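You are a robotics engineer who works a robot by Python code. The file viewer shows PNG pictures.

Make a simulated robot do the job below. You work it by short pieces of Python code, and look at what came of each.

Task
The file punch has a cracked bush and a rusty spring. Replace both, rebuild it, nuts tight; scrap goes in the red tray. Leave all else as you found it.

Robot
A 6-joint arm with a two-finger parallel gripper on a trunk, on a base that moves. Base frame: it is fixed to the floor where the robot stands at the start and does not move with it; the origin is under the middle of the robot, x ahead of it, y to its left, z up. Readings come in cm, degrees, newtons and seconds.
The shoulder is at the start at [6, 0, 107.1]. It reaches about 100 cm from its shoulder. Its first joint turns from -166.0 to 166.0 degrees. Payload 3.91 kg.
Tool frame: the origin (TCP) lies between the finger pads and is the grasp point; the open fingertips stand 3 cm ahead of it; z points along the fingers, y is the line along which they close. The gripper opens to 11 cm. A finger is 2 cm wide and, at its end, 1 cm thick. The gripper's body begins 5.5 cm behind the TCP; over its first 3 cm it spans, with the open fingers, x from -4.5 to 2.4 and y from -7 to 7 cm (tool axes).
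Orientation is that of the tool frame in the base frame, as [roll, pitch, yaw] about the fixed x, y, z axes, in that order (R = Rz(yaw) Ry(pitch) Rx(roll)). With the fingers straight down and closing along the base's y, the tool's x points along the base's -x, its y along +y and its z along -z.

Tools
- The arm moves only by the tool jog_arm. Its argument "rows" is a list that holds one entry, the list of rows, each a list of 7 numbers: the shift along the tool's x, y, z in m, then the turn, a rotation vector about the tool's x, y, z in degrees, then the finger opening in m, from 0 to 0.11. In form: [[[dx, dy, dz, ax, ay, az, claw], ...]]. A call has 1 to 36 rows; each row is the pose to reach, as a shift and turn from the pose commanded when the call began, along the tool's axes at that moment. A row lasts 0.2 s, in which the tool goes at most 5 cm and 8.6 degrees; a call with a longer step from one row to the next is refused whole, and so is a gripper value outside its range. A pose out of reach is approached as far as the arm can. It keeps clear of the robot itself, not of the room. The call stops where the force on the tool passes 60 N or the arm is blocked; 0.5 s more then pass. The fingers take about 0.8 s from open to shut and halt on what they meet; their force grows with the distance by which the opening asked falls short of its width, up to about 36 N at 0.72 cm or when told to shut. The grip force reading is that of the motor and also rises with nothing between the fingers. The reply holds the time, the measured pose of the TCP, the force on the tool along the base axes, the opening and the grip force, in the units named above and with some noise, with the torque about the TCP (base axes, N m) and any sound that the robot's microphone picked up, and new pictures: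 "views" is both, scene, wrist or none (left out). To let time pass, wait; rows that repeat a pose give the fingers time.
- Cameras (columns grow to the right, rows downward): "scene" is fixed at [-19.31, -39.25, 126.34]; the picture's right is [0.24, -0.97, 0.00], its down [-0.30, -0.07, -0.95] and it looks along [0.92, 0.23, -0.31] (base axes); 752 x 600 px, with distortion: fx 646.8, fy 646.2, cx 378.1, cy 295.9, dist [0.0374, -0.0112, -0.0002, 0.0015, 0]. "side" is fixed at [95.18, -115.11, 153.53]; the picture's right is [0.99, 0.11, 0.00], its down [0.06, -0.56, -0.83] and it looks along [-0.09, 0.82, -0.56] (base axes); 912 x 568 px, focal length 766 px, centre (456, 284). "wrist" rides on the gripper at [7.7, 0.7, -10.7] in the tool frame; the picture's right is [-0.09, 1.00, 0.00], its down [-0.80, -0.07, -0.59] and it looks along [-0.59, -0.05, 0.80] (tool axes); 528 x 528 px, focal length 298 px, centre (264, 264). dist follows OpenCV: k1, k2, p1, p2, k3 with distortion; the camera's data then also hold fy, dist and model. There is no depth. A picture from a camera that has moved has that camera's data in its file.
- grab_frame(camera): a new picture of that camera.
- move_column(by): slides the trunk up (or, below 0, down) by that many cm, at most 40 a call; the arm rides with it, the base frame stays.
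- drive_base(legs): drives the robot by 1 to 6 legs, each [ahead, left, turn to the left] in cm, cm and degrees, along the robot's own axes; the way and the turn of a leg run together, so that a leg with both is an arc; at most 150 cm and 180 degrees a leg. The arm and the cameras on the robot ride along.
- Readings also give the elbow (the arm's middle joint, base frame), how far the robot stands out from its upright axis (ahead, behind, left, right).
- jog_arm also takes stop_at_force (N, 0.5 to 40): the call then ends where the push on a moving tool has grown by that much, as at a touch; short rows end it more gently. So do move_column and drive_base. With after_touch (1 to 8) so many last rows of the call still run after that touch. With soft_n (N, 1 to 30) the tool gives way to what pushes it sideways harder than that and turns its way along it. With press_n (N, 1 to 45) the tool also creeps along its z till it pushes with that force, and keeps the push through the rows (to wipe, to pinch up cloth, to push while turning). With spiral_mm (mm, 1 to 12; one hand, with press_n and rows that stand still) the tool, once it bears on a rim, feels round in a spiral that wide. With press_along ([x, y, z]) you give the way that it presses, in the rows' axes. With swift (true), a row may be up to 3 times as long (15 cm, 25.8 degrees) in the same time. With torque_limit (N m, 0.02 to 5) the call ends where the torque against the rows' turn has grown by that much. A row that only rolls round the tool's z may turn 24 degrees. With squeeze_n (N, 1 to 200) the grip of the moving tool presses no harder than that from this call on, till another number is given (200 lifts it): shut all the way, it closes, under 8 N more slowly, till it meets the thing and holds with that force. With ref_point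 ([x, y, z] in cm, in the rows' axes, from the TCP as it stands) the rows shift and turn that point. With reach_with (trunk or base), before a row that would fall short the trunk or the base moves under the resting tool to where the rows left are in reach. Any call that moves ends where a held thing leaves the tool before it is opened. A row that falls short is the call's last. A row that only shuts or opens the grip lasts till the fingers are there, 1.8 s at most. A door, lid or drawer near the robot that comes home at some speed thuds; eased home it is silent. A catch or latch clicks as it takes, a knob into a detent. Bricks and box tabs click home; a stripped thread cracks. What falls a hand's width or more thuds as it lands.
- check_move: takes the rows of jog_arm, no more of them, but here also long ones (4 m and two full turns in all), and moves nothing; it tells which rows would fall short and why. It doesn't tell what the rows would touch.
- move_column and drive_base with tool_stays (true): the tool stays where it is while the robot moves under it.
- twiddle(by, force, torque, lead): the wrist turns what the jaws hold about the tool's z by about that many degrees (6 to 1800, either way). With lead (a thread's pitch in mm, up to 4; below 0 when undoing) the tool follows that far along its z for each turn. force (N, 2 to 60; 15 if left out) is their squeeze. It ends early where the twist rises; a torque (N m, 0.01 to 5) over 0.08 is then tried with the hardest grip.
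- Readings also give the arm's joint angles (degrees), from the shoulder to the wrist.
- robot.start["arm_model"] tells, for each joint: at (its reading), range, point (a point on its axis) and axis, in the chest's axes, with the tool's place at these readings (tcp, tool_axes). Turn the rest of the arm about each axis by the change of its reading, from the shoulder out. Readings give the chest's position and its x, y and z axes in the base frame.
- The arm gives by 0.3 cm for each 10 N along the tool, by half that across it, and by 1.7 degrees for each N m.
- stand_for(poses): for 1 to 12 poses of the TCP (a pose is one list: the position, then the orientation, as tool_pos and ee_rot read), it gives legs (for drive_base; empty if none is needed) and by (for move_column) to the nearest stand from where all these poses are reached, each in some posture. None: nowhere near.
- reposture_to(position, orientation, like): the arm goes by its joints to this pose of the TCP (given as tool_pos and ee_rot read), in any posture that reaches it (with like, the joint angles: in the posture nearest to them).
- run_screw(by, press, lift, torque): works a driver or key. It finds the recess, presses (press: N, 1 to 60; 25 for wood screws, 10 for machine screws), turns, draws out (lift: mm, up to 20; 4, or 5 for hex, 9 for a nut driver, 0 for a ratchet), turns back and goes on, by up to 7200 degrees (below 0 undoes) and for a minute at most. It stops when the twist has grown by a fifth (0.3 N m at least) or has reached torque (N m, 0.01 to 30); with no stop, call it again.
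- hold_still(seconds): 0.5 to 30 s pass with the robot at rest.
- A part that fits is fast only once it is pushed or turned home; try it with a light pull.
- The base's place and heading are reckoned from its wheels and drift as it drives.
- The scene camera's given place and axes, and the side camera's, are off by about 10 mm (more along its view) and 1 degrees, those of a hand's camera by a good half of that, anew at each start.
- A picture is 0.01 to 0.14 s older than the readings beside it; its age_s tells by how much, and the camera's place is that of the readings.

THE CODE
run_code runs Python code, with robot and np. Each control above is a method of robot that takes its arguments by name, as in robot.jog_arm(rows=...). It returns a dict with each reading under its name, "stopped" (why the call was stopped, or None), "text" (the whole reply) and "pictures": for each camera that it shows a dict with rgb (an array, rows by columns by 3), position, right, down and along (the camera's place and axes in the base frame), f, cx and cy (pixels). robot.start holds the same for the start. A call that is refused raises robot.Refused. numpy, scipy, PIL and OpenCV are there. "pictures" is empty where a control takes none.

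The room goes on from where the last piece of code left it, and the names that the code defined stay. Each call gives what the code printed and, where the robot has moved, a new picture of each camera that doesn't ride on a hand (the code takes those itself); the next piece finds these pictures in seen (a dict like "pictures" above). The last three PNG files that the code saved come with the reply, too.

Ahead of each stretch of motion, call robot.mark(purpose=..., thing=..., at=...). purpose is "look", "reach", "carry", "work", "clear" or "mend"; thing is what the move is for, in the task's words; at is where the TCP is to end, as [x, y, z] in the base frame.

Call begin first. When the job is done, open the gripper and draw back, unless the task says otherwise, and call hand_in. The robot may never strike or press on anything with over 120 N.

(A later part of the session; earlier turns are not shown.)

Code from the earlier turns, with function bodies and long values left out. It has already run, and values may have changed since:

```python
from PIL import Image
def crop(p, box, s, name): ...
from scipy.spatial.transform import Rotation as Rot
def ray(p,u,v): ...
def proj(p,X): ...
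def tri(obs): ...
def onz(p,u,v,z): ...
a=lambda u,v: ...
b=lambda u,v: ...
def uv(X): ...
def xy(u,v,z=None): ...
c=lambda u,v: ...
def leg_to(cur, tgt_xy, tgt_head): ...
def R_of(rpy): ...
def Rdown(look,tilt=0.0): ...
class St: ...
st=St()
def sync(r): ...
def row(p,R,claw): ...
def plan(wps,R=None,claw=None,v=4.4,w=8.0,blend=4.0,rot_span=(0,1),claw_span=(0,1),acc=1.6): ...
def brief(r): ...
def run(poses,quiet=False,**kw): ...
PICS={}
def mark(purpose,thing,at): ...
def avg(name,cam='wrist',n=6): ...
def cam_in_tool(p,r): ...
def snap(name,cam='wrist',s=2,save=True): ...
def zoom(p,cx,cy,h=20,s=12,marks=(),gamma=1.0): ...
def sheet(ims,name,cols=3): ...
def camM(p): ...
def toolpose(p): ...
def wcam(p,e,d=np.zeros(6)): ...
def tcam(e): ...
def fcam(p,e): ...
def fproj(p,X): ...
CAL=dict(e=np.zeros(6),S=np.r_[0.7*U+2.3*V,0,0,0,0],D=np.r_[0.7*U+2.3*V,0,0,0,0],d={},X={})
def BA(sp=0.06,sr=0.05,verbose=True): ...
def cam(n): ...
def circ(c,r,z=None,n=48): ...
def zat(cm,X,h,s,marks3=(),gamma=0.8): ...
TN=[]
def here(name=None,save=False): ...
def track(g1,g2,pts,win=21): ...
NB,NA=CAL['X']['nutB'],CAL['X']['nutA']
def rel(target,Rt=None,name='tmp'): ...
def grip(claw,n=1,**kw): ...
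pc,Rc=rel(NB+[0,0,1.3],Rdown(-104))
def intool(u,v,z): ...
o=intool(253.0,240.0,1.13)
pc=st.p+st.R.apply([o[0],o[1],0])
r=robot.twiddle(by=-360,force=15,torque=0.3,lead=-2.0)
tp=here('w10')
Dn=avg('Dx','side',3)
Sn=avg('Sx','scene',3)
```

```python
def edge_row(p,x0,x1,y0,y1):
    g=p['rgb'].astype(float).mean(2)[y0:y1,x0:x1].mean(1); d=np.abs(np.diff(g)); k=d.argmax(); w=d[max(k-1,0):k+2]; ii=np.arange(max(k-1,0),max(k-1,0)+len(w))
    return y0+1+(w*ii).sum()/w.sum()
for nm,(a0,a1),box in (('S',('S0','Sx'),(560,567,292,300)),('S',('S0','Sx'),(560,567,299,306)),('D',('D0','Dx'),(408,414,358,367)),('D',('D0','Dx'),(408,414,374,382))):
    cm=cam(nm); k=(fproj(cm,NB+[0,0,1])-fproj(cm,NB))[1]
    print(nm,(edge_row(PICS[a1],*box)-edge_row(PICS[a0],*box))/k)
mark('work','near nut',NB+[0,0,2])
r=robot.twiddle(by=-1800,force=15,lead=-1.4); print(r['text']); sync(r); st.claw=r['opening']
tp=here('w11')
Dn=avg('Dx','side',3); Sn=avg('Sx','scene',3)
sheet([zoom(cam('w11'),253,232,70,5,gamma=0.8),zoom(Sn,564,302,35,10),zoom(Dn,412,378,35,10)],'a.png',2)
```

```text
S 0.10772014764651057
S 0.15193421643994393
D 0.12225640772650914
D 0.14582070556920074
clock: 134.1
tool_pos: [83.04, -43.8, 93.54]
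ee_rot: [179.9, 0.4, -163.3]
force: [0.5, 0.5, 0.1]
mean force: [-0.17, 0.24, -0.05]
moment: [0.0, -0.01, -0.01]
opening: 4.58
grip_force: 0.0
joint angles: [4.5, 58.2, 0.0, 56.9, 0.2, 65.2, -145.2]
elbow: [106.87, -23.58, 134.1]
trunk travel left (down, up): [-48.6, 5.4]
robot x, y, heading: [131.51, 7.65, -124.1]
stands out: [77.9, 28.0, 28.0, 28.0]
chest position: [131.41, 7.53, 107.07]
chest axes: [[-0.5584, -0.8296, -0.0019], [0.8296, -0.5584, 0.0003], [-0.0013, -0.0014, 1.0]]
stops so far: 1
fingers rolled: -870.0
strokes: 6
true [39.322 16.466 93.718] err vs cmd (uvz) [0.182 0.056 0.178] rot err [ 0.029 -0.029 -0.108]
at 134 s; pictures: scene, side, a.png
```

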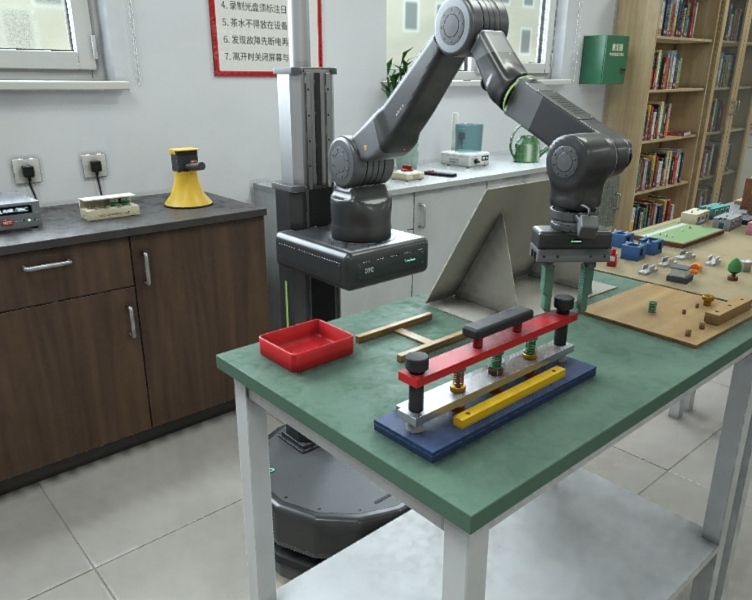

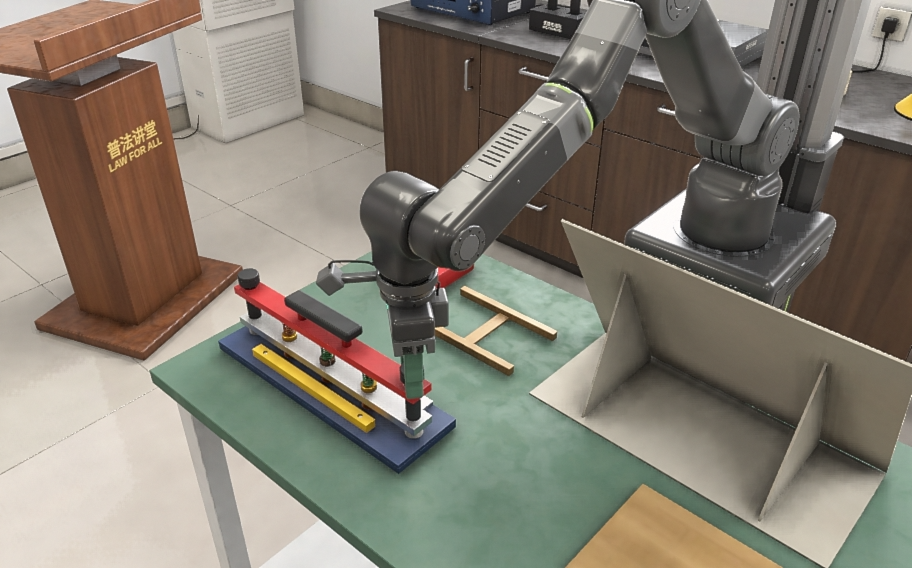

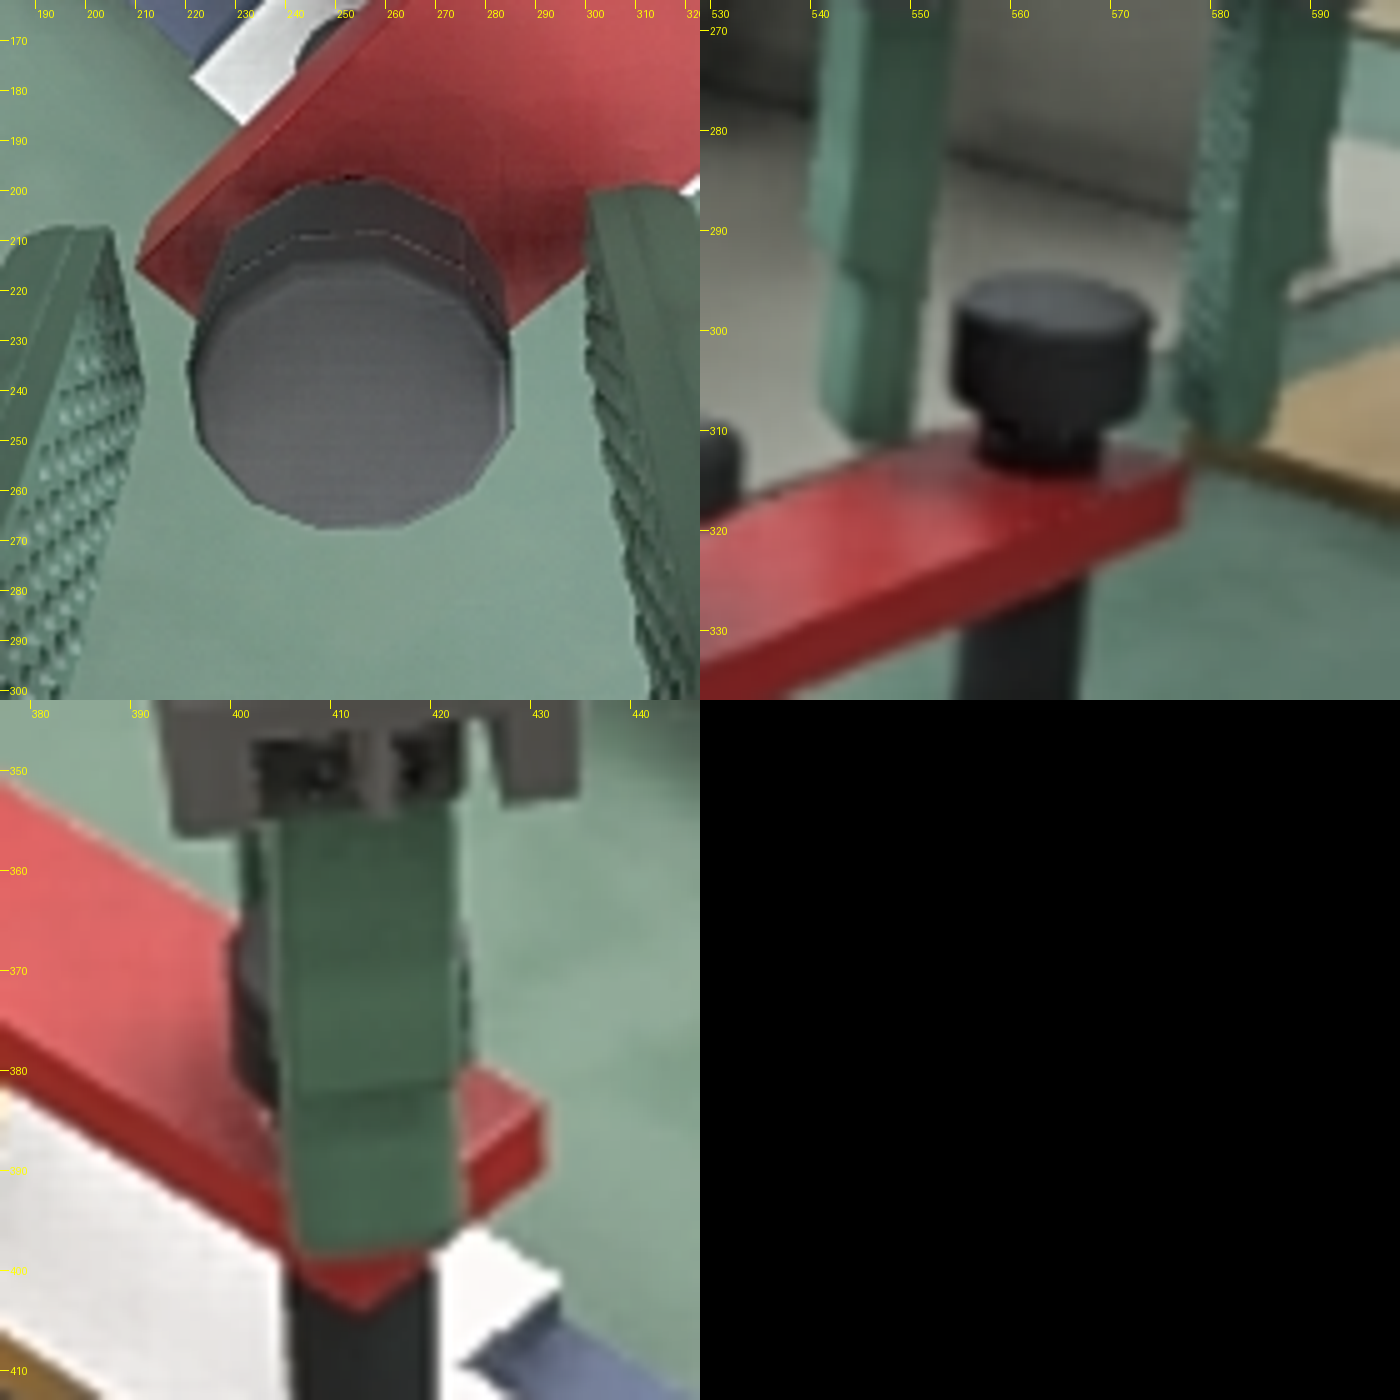

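```python
for nm,(a0,a1),box in (('S',('S0','Sx'),(560,567,290,299)),):
    cm=cam(nm); k=(fproj(cm,NB+[0,0,1])-fproj(cm,NB))[1]
    print(nm,(edge_row(PICS[a1],*box)-edge_row(PICS[a0],*box))/k)
Image.fromarray(PICS['w11']['rgb']).resize((1056,1056),Image.LANCZOS).save('b.png')
r=robot.twiddle(by=-1800,force=15,lead=-1.4); print(r['text']); sync(r); st.claw=r['opening']
tp=here('w12')
Dn=avg('Dx','side',3); Sn=avg('Sx','scene',3)
sheet([zoom(cam('w12'),253,232,70,5,gamma=0.8),zoom(Sn,564,302,35,10),zoom(Dn,412,378,35,10)],'a.png',2)
```

```text
S 0.4638357530048495
clock: 164.1
tool_pos: [83.23, -43.89, 94.15]
ee_rot: [-179.8, -0.1, -163.3]
force: [-0.1, 0.9, 0.2]
moment: [-0.01, 0.02, 0.01]
opening: 3.01
grip_force: 12.3
joint angles: [4.4, 57.5, 0.0, 57.2, 0.1, 65.1, -145.1]
elbow: [107.54, -23.5, 134.46]
trunk travel left (down, up): [-48.6, 5.4]
robot x, y, heading: [131.51, 7.65, -124.1]
stands out: [77.8, 28.0, 28.0, 28.0]
chest position: [131.41, 7.53, 107.07]
chest axes: [[-0.5584, -0.8296, -0.0019], [0.8296, -0.5584, 0.0003], [-0.0013, -0.0014, 1.0]]
stops so far: 1
fingers rolled: -360.0
strokes: 3
stopped: it has come off its thread and is still held
true [39.276 16.558 94.3  ] err vs cmd (uvz) [-0.072  0.114  0.15 ] rot err [ 0.096 -0.136 -0.034]
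at 164 s; pictures: scene, side, b.png, a.png
```

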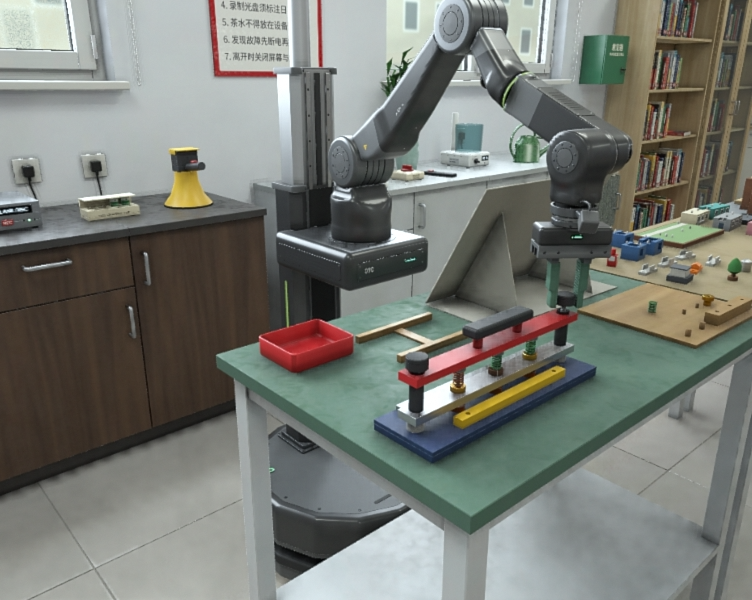

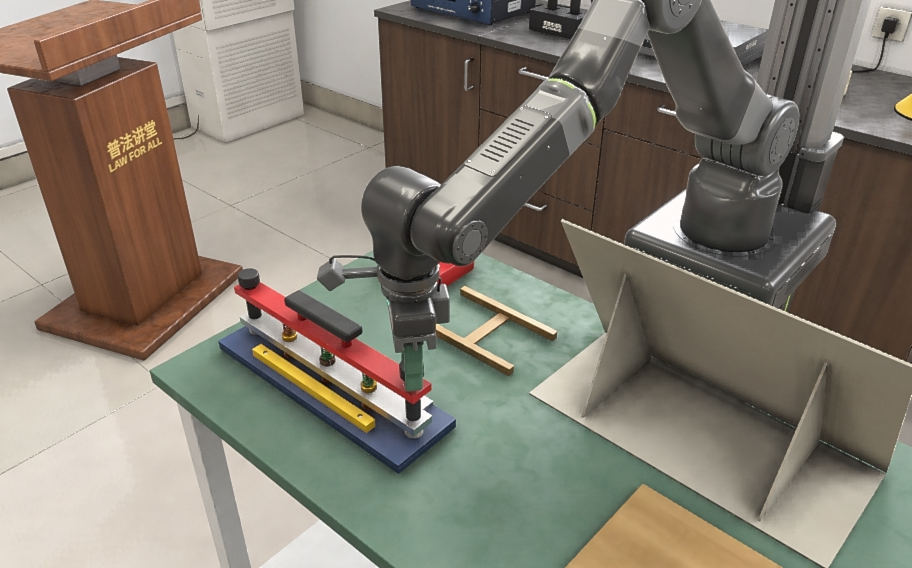

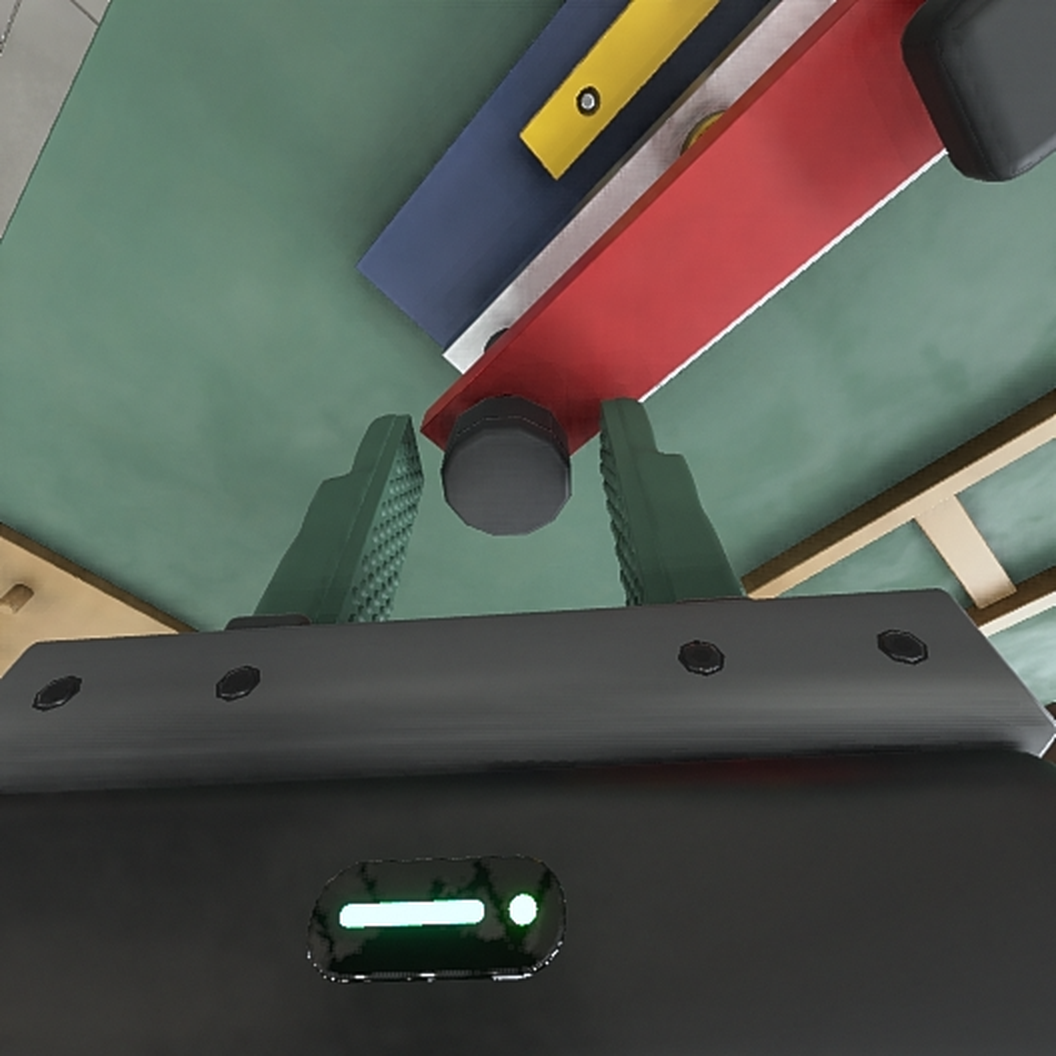

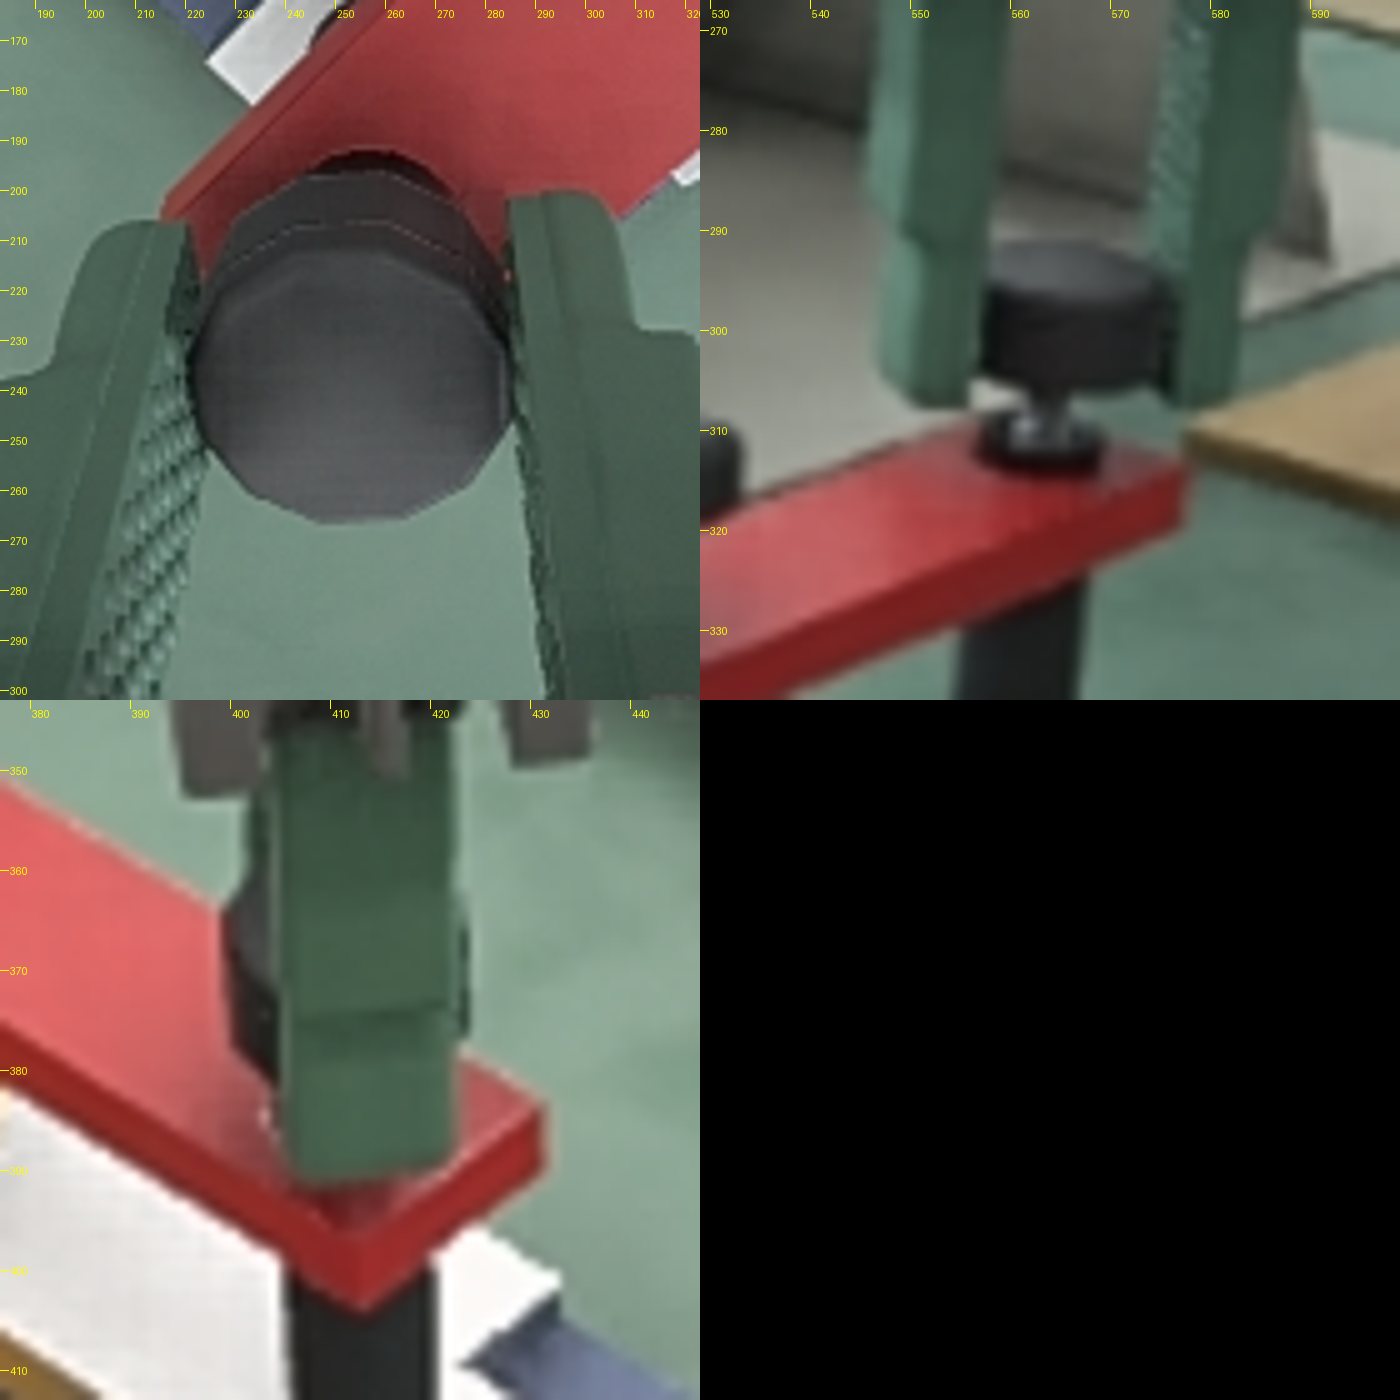

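```python
TZ=79.66
PKB=xy(53,17,TZ+3.0)
st.claw=0.0
mark('carry','near nut',PKB)
pl=plan([st.p+[0,0,3.5],xy(53,17,97.5),PKB+[0,0,1.0]],Rdown(-30),blend=[2,7],rot_span=(0.08,0.9),v=4.0)
print(len(pl)); r=run(pl,squeeze_n=20)
tp=here('w13',True)
```

```text
14
t 167.4 uvz [52.961 17.045 83.76 ] rot [179.9, 0.4, 115.6] F [0.1, -0.3, -0.1] M [-0.03, -0.01, -0.01] open 3.0 grip 20.7 stop: None {"joints allow a turn about the tool's z of": [220.0, -120.0], 'stops so far': 1}
true [53.018 17.003 84.006] err vs cmd (uvz) [0.018 0.003 0.346] rot err [-0.337 -0.278  0.317]
at 167 s; pictures: scene, side, w13.png
```

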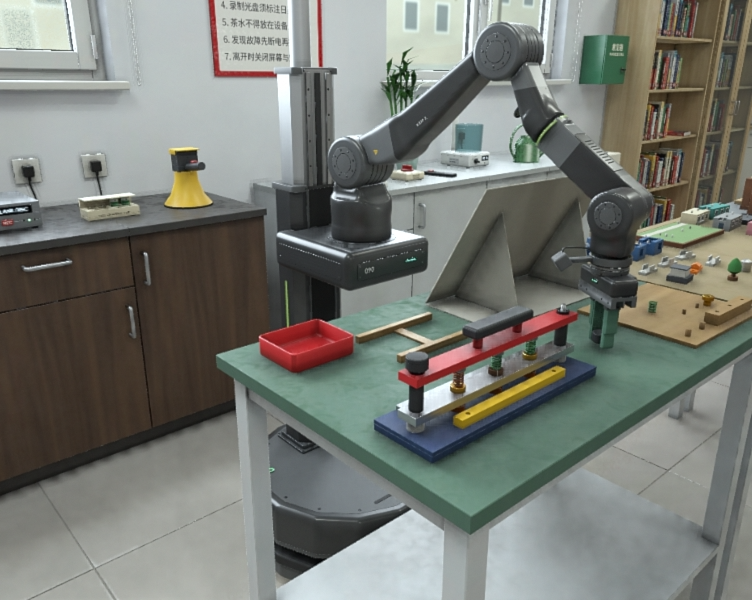

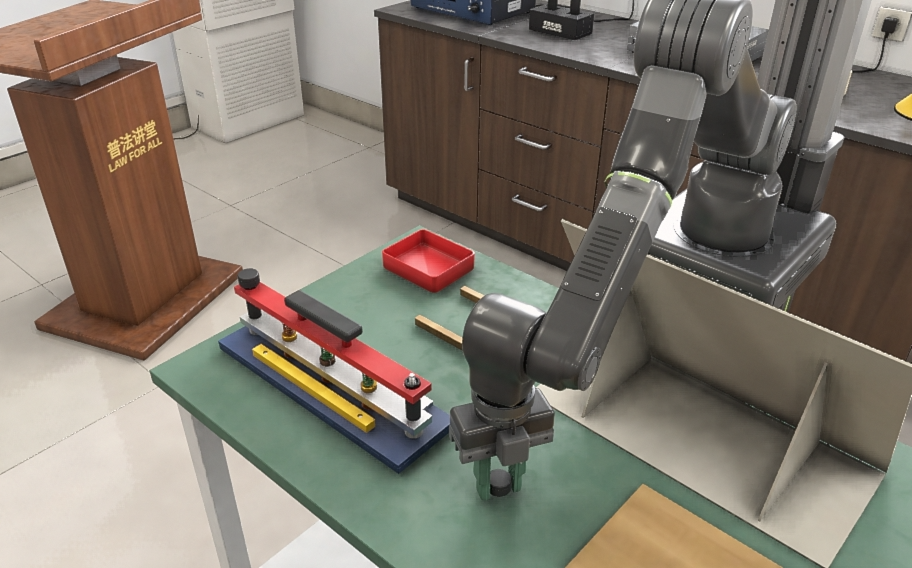

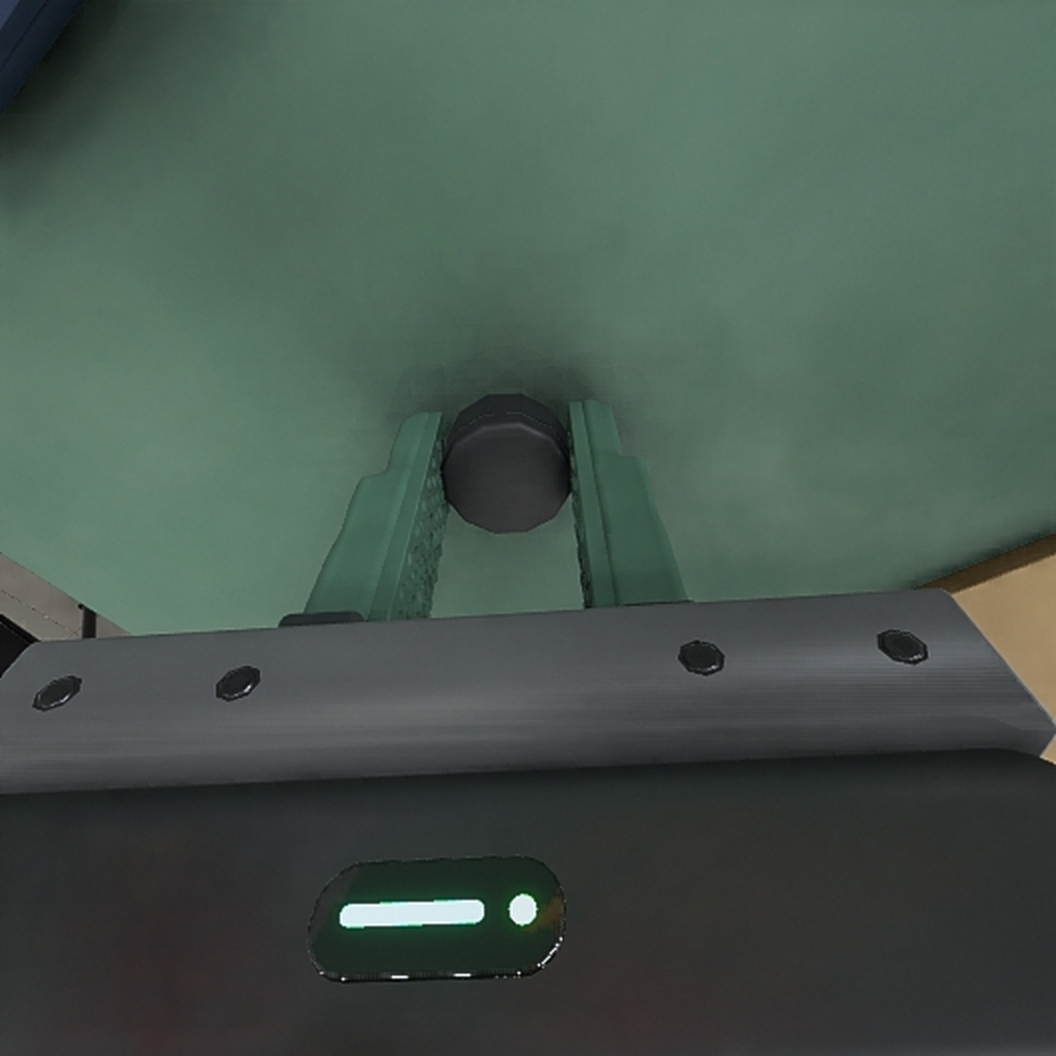

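```python
def sync(r):
    st.p=np.array(r['tool_pos'],float); st.R=R_of(r['ee_rot']); st.last=r; st.n=1
st.n=1
def here(name=None,save=False,upd=True,verbose=True):
    p=snap(name or 'tmp',save=save); tp,Rt=toolpose(p); r=st.last
    TN.append(cam_in_tool(p,p['r'])[0])
    m=(tp+np.array(r['tool_pos']))/2; er=(Rot.from_matrix(Rt)*st.R.inv()).as_rotvec(degrees=True)
    if verbose: print('pic',uv(tp),'read',uv(r['tool_pos']),'cmd',uv(st.p),'rot err',er)
    if upd and getattr(st,'upd_t',None)!=r['clock']:
        g=max(1/(st.n+1),0.2); st.p=st.p+g*(m-st.p); st.R=Rot.from_rotvec(g*er,degrees=True)*st.R; st.n+=1; st.upd_t=r['clock']
    p['est']=(st.p.copy(),st.R)
    return st.p.copy()
here()
def down(dz,step=0.25,f=3,R=None,**kw):
    n=int(np.ceil(abs(dz)/step)); R=st.R if R is None else R
    return run([(st.p-[0,0,dz*(k+1)/n],R,st.claw) for k in range(n)],stop_at_force=f,**kw)
r=down(1.7,R=Rdown(-30)); print(r['text']); here('w14')
```

```text
pic [53.018 17.003 84.006] read [52.961 17.045 83.76 ] cmd [53.   17.   83.66] rot err [-0.337 -0.278  0.317]
t 169.0 uvz [52.924 17.117 82.99 ] rot [-180.0, 0.0, 115.3] F [-0.3, -0.1, 0.2] M [0.0, 0.02, 0.01] open 3.0 grip 21.2 stop: stopped in row 6: the force on the tool changed by as much as was asked; the commanded pose now lies on the row's line, as far along as the tool got {"joints allow a turn about the tool's z of": [220.0, -120.0], 'stops so far': 1, 'stopped in row 6': "the force on the tool changed by as much as was asked; the commanded pose now lies on the row's line, as far along as the tool got"}
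clock: 169.0
tool_pos: [94.79, -51.04, 82.99]
ee_rot: [-180.0, 0.0, 115.3]
force: [-0.3, -0.1, 0.2]
moment: [0.0, 0.02, 0.01]
opening: 3.0
grip_force: 21.2
joint angles: [-8.0, 65.7, 0.0, 61.5, -0.1, 52.7, -51.4]
elbow: [111.78, -30.64, 129.46]
joints allow a turn about the tool's z of: [220.0, -120.0]
trunk travel left (down, up): [-48.6, 5.4]
robot x, y, heading: [131.51, 7.65, -124.1]
stands out: [75.3, 28.0, 28.0, 28.0]
chest position: [131.45, 7.49, 107.07]
chest axes: [[-0.5584, -0.8296, -0.002], [0.8296, -0.5584, -0.0002], [-0.0009, -0.0018, 1.0]]
stops so far: 1
stopped in row 6: the force on the tool changed by as much as was asked; the commanded pose now lies on the row's line, as far along as the tool got
pic [52.986 17.189 83.147] read [52.924 17.117 82.99 ] cmd [52.924 17.117 82.99 ] rot err [0.098 0.021 0.011]
at 169 s; pictures: scene, side
```

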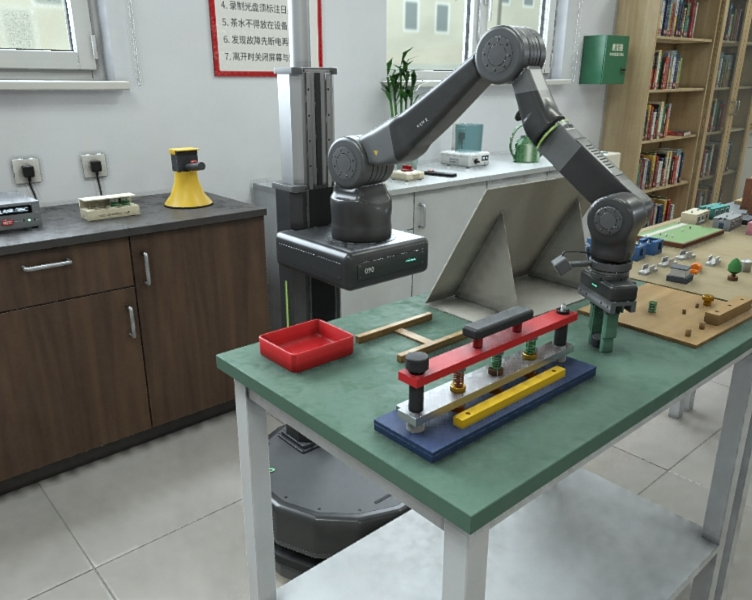

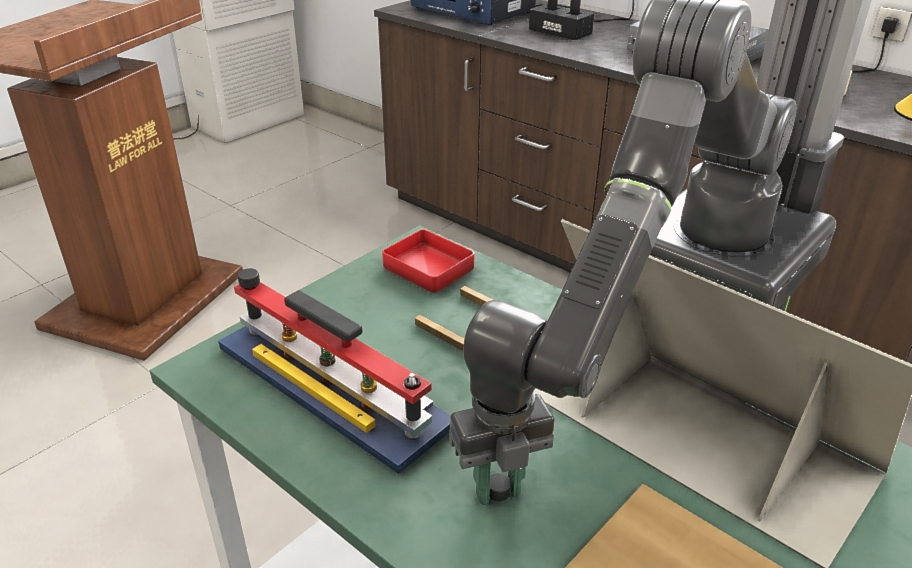

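```python
mark('clear','near nut',st.p+[0,0,3])
PKB=st.p.copy(); PKB_R=st.R
r=grip(4.6); here('w15')
sheet([zoom(cam('w14'),253,232,50,8,gamma=0.8),zoom(cam('w15'),253,232,50,8,gamma=0.8)],'a.png',2)
```

```text
t 169.5 uvz [52.94  17.164 83.01 ] rot [-180.0, -0.1, 115.3] F [0.9, -0.2, 1.1] M [0.02, 0.01, 0.04] open 4.59 grip 0.0 stop: None {'mean force': [0.25, 0.05, -0.1], "joints allow a turn about the tool's z of": [220.0, -120.0], 'stops so far': 1}
pic [53.004 17.238 83.17 ] read [52.94  17.164 83.01 ] cmd [52.939 17.135 83.029] rot err [ 0.103 -0.004  0.01 ]
at 170 s; pictures: scene, side, a.png
```

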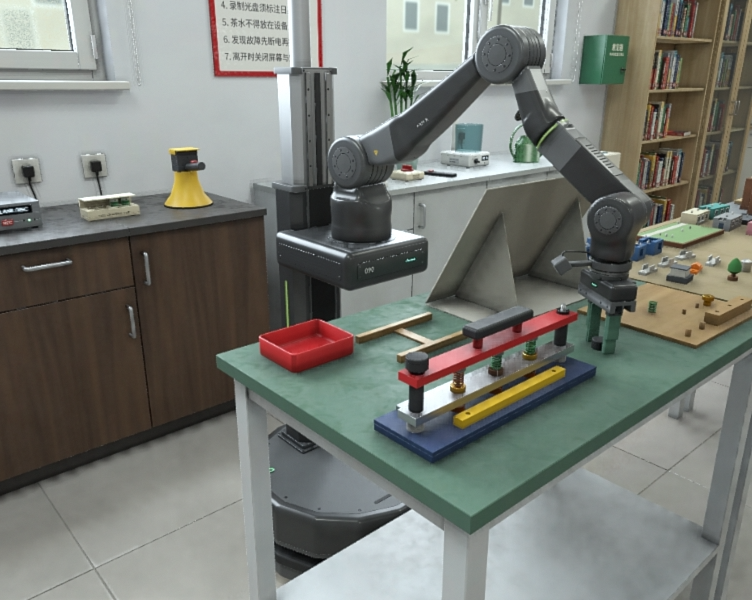

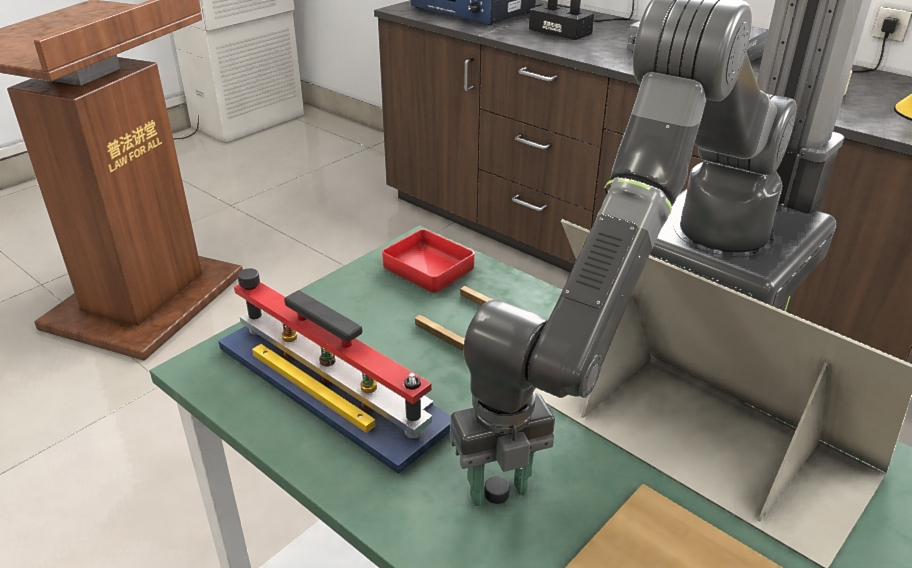

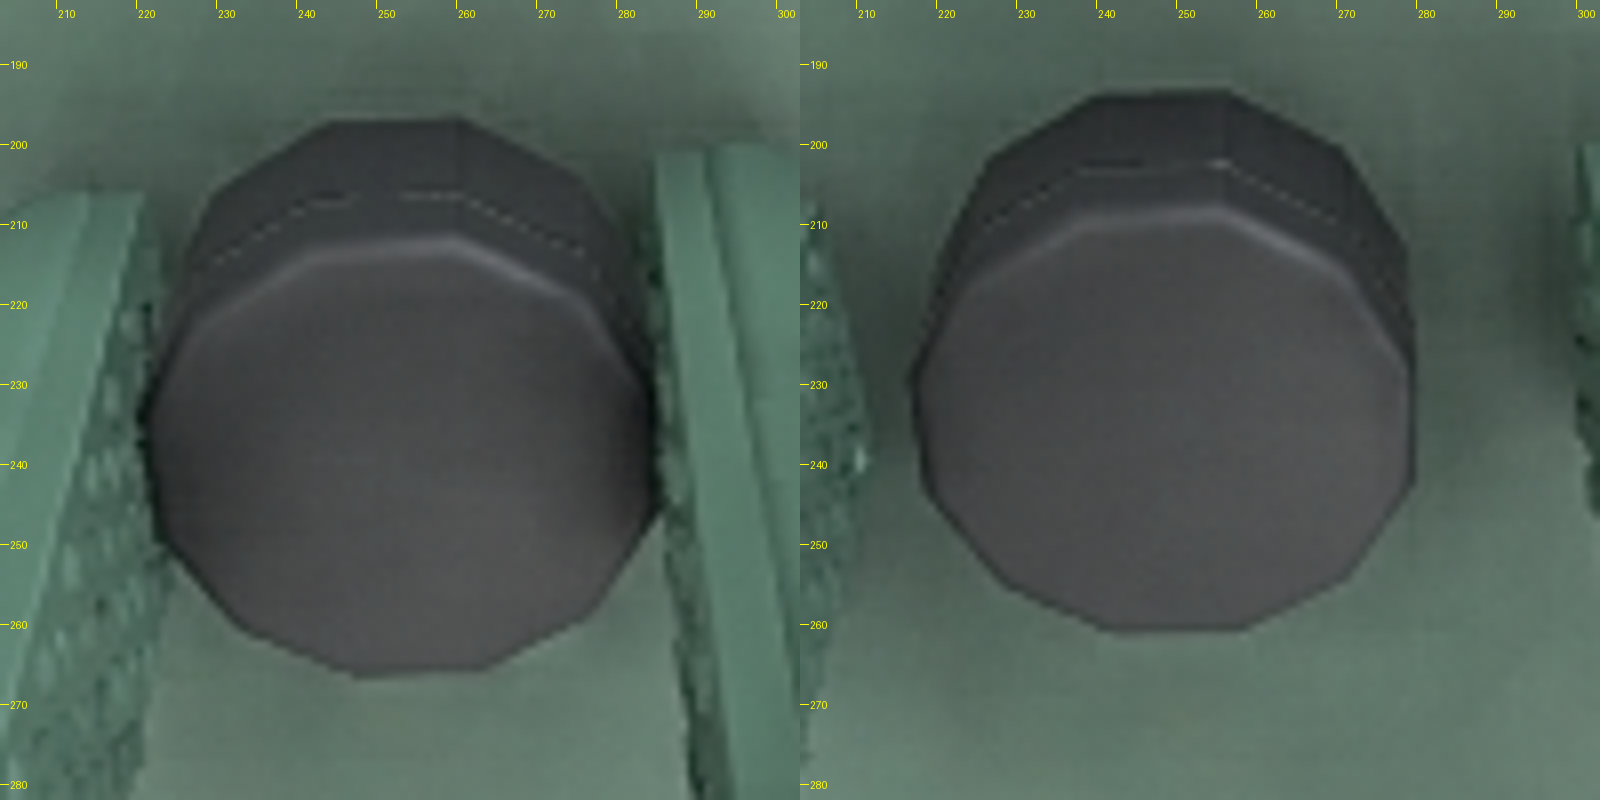

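```python
Sc,Dc=cam('S'),cam('D')
for n,(s,d) in {'hA_m':(a(572,312),b(383,222)),'hB_m':(a(862,200),b(667,385))}.items():
    X,e=tri([(Sc,s),(Dc,d)]); print(n,uv(X),e)
tgt=NA+[0,0,4.7]
pl=plan([st.p+[0,0,9],xy(46,19,100),xy(14,17.5,99.5),NA+[0,0,6.5],tgt],Rdown(-120),blend=[5,6,4,1.2],rot_span=(0.08,0.9),v=4.6)
print(len(pl),robot.check_move(rows=[[row(*q) for q in pl]])['text'])
print(np.array([uv(q[0]) for q in pl]).round(1).tolist())
```

```text
hA_m [16.072 15.084 92.776] [0.12, 0.12]
hB_m [28.964 15.149 93.035] [0.03, 0.03]
17 every row is in reach
[[53.0, 17.2, 83.9], [53.0, 17.2, 86.2], [52.7, 17.2, 89.9], [51.1, 17.6, 93.8], [48.5, 18.3, 97.0], [44.9, 18.7, 99.2], [40.8, 18.7, 99.9], [36.6, 18.6, 99.9], [32.3, 18.4, 99.8], [28.1, 18.2, 99.7], [23.9, 18.0, 99.7], [19.7, 17.8, 99.6], [15.5, 17.5, 99.5], [11.3, 17.0, 99.1], [7.6, 16.3, 98.7], [6.0, 15.9, 97.5], [6.0, 15.9, 96.7]]
at 170 s; pictures: scene, side
```

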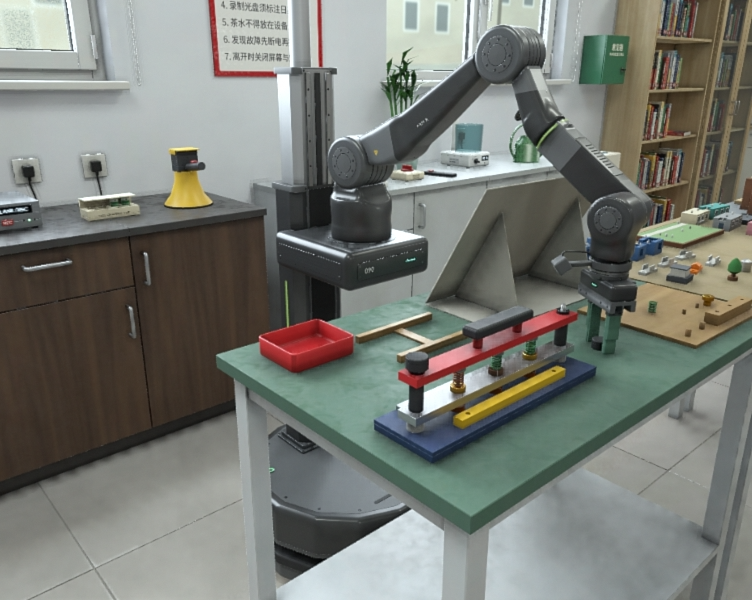

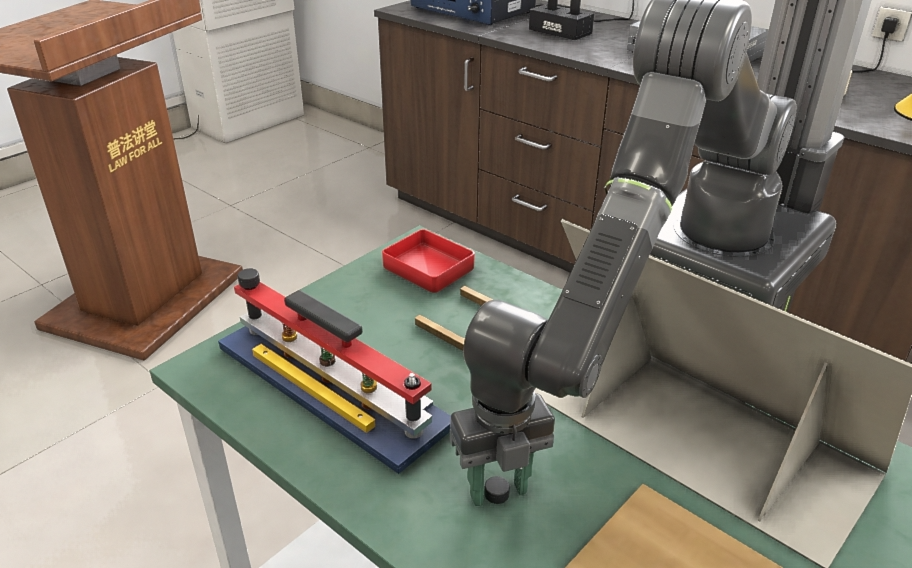

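```python
mark('reach','far nut',NA+[0,0,1.4])
r=run(pl); print(r['joint angles'],r['chest position']); here('w16',True)
sheet([zat(cam('w16'),NA-[0,0,0.7],40,11,[circ(NA,1.5),circ(NA,1.5,NA[2]-1.5)])],'a.png',1)
```

```text
t 174.0 uvz [ 5.84  15.879 96.64 ] rot [179.9, 0.1, 25.3] F [-0.2, 0.1, 0.5] M [0.01, -0.02, 0.02] open 4.59 grip 0.0 stop: None {"joints allow a turn about the tool's z of": [170.0, -170.0], 'stops so far': 1}
[30.1, 78.9, 0.0, 7.9, 0.0, 93.0, 0.5] [131.35, 7.54, 107.02]
pic [ 6.034 15.885 96.674] read [ 5.84  15.879 96.64 ] cmd [ 5.963 15.94  96.69 ] rot err [-0.102  0.071 -0.113]
at 174 s; pictures: scene, side, w16.png, a.png
```

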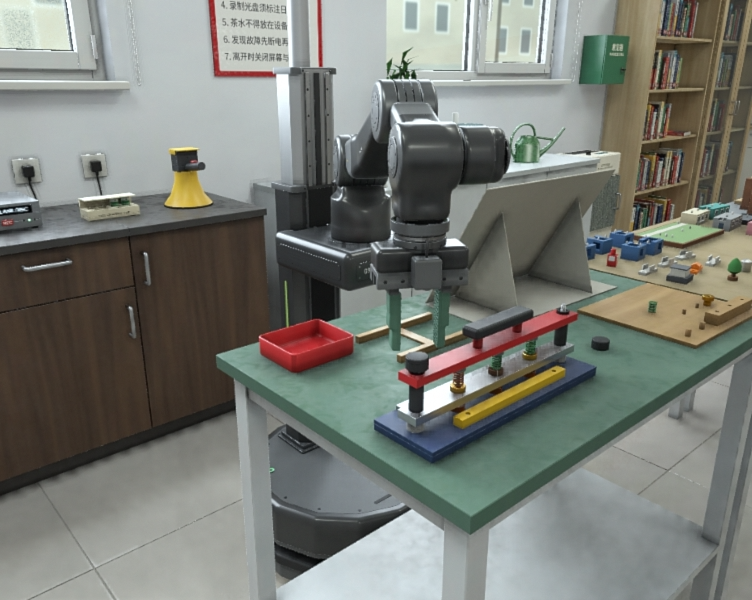

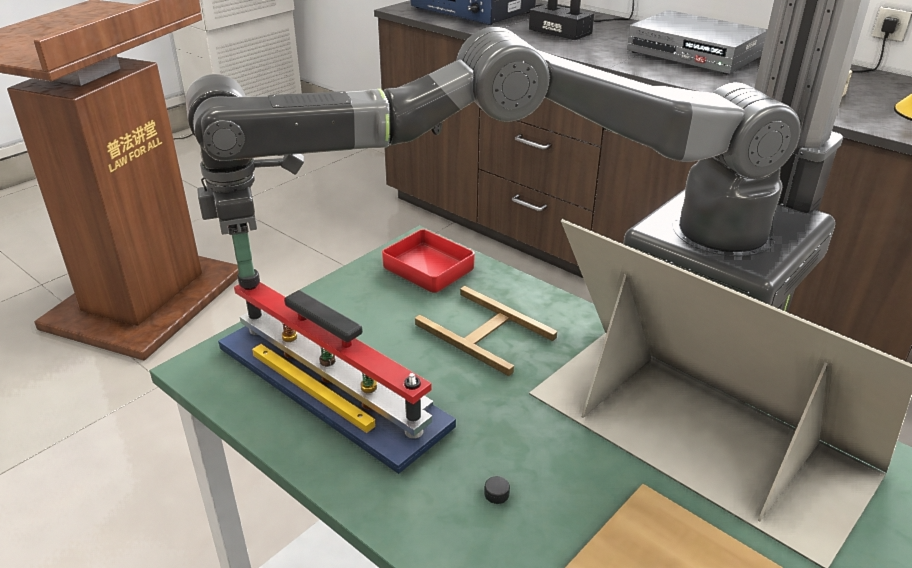

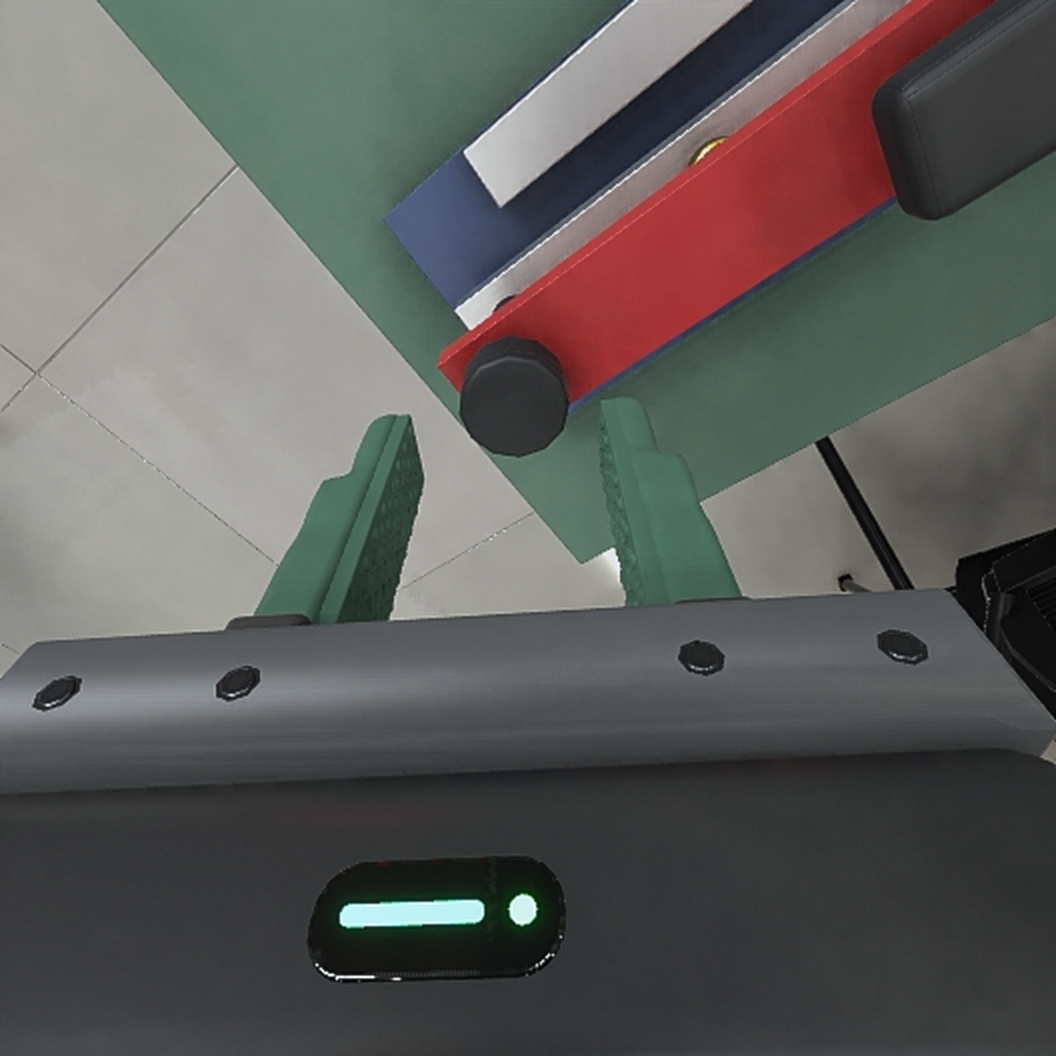

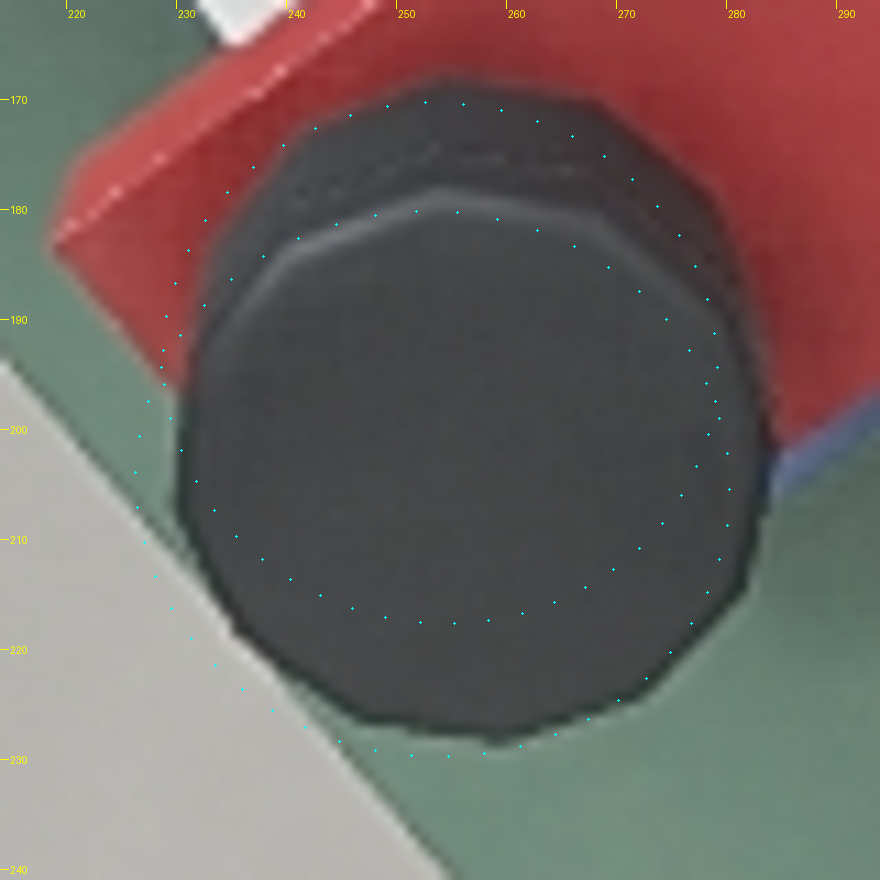

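```python
print(intool(257.7,206.3,4.62), intool(257.0,203.1,4.65))
o=intool(257.0,203.1,4.65)
NA2=st.p+st.R.apply(o); print(uv(NA2))
r=run(plan([NA2+[0,0,1.3]],Rdown(-134),v=1.5,w=5)); here('w17')
sheet([zoom(cam('w17'),253,232,50,8,gamma=0.8),zoom(cam('w9'),253,232,50,8,gamma=0.8)],'a.png',2)
```

```text
[0.035 0.149 4.62 ] [0.215 0.126 4.65 ]
[ 6.173 16.046 92.031]
t 175.2 uvz [ 6.116 15.972 93.21 ] rot [180.0, -0.2, 11.7] F [-0.5, 0.6, -0.5] M [0.0, 0.0, -0.01] open 4.59 grip 0.0 stop: None {"joints allow a turn about the tool's z of": [150.0, -180.0], 'stops so far': 1}
pic [ 6.217 16.069 93.287] read [ 6.116 15.972 93.21 ] cmd [ 6.173 16.046 93.331] rot err [ 0.01  -0.093  0.246]
at 175 s; pictures: scene, side, a.png
```

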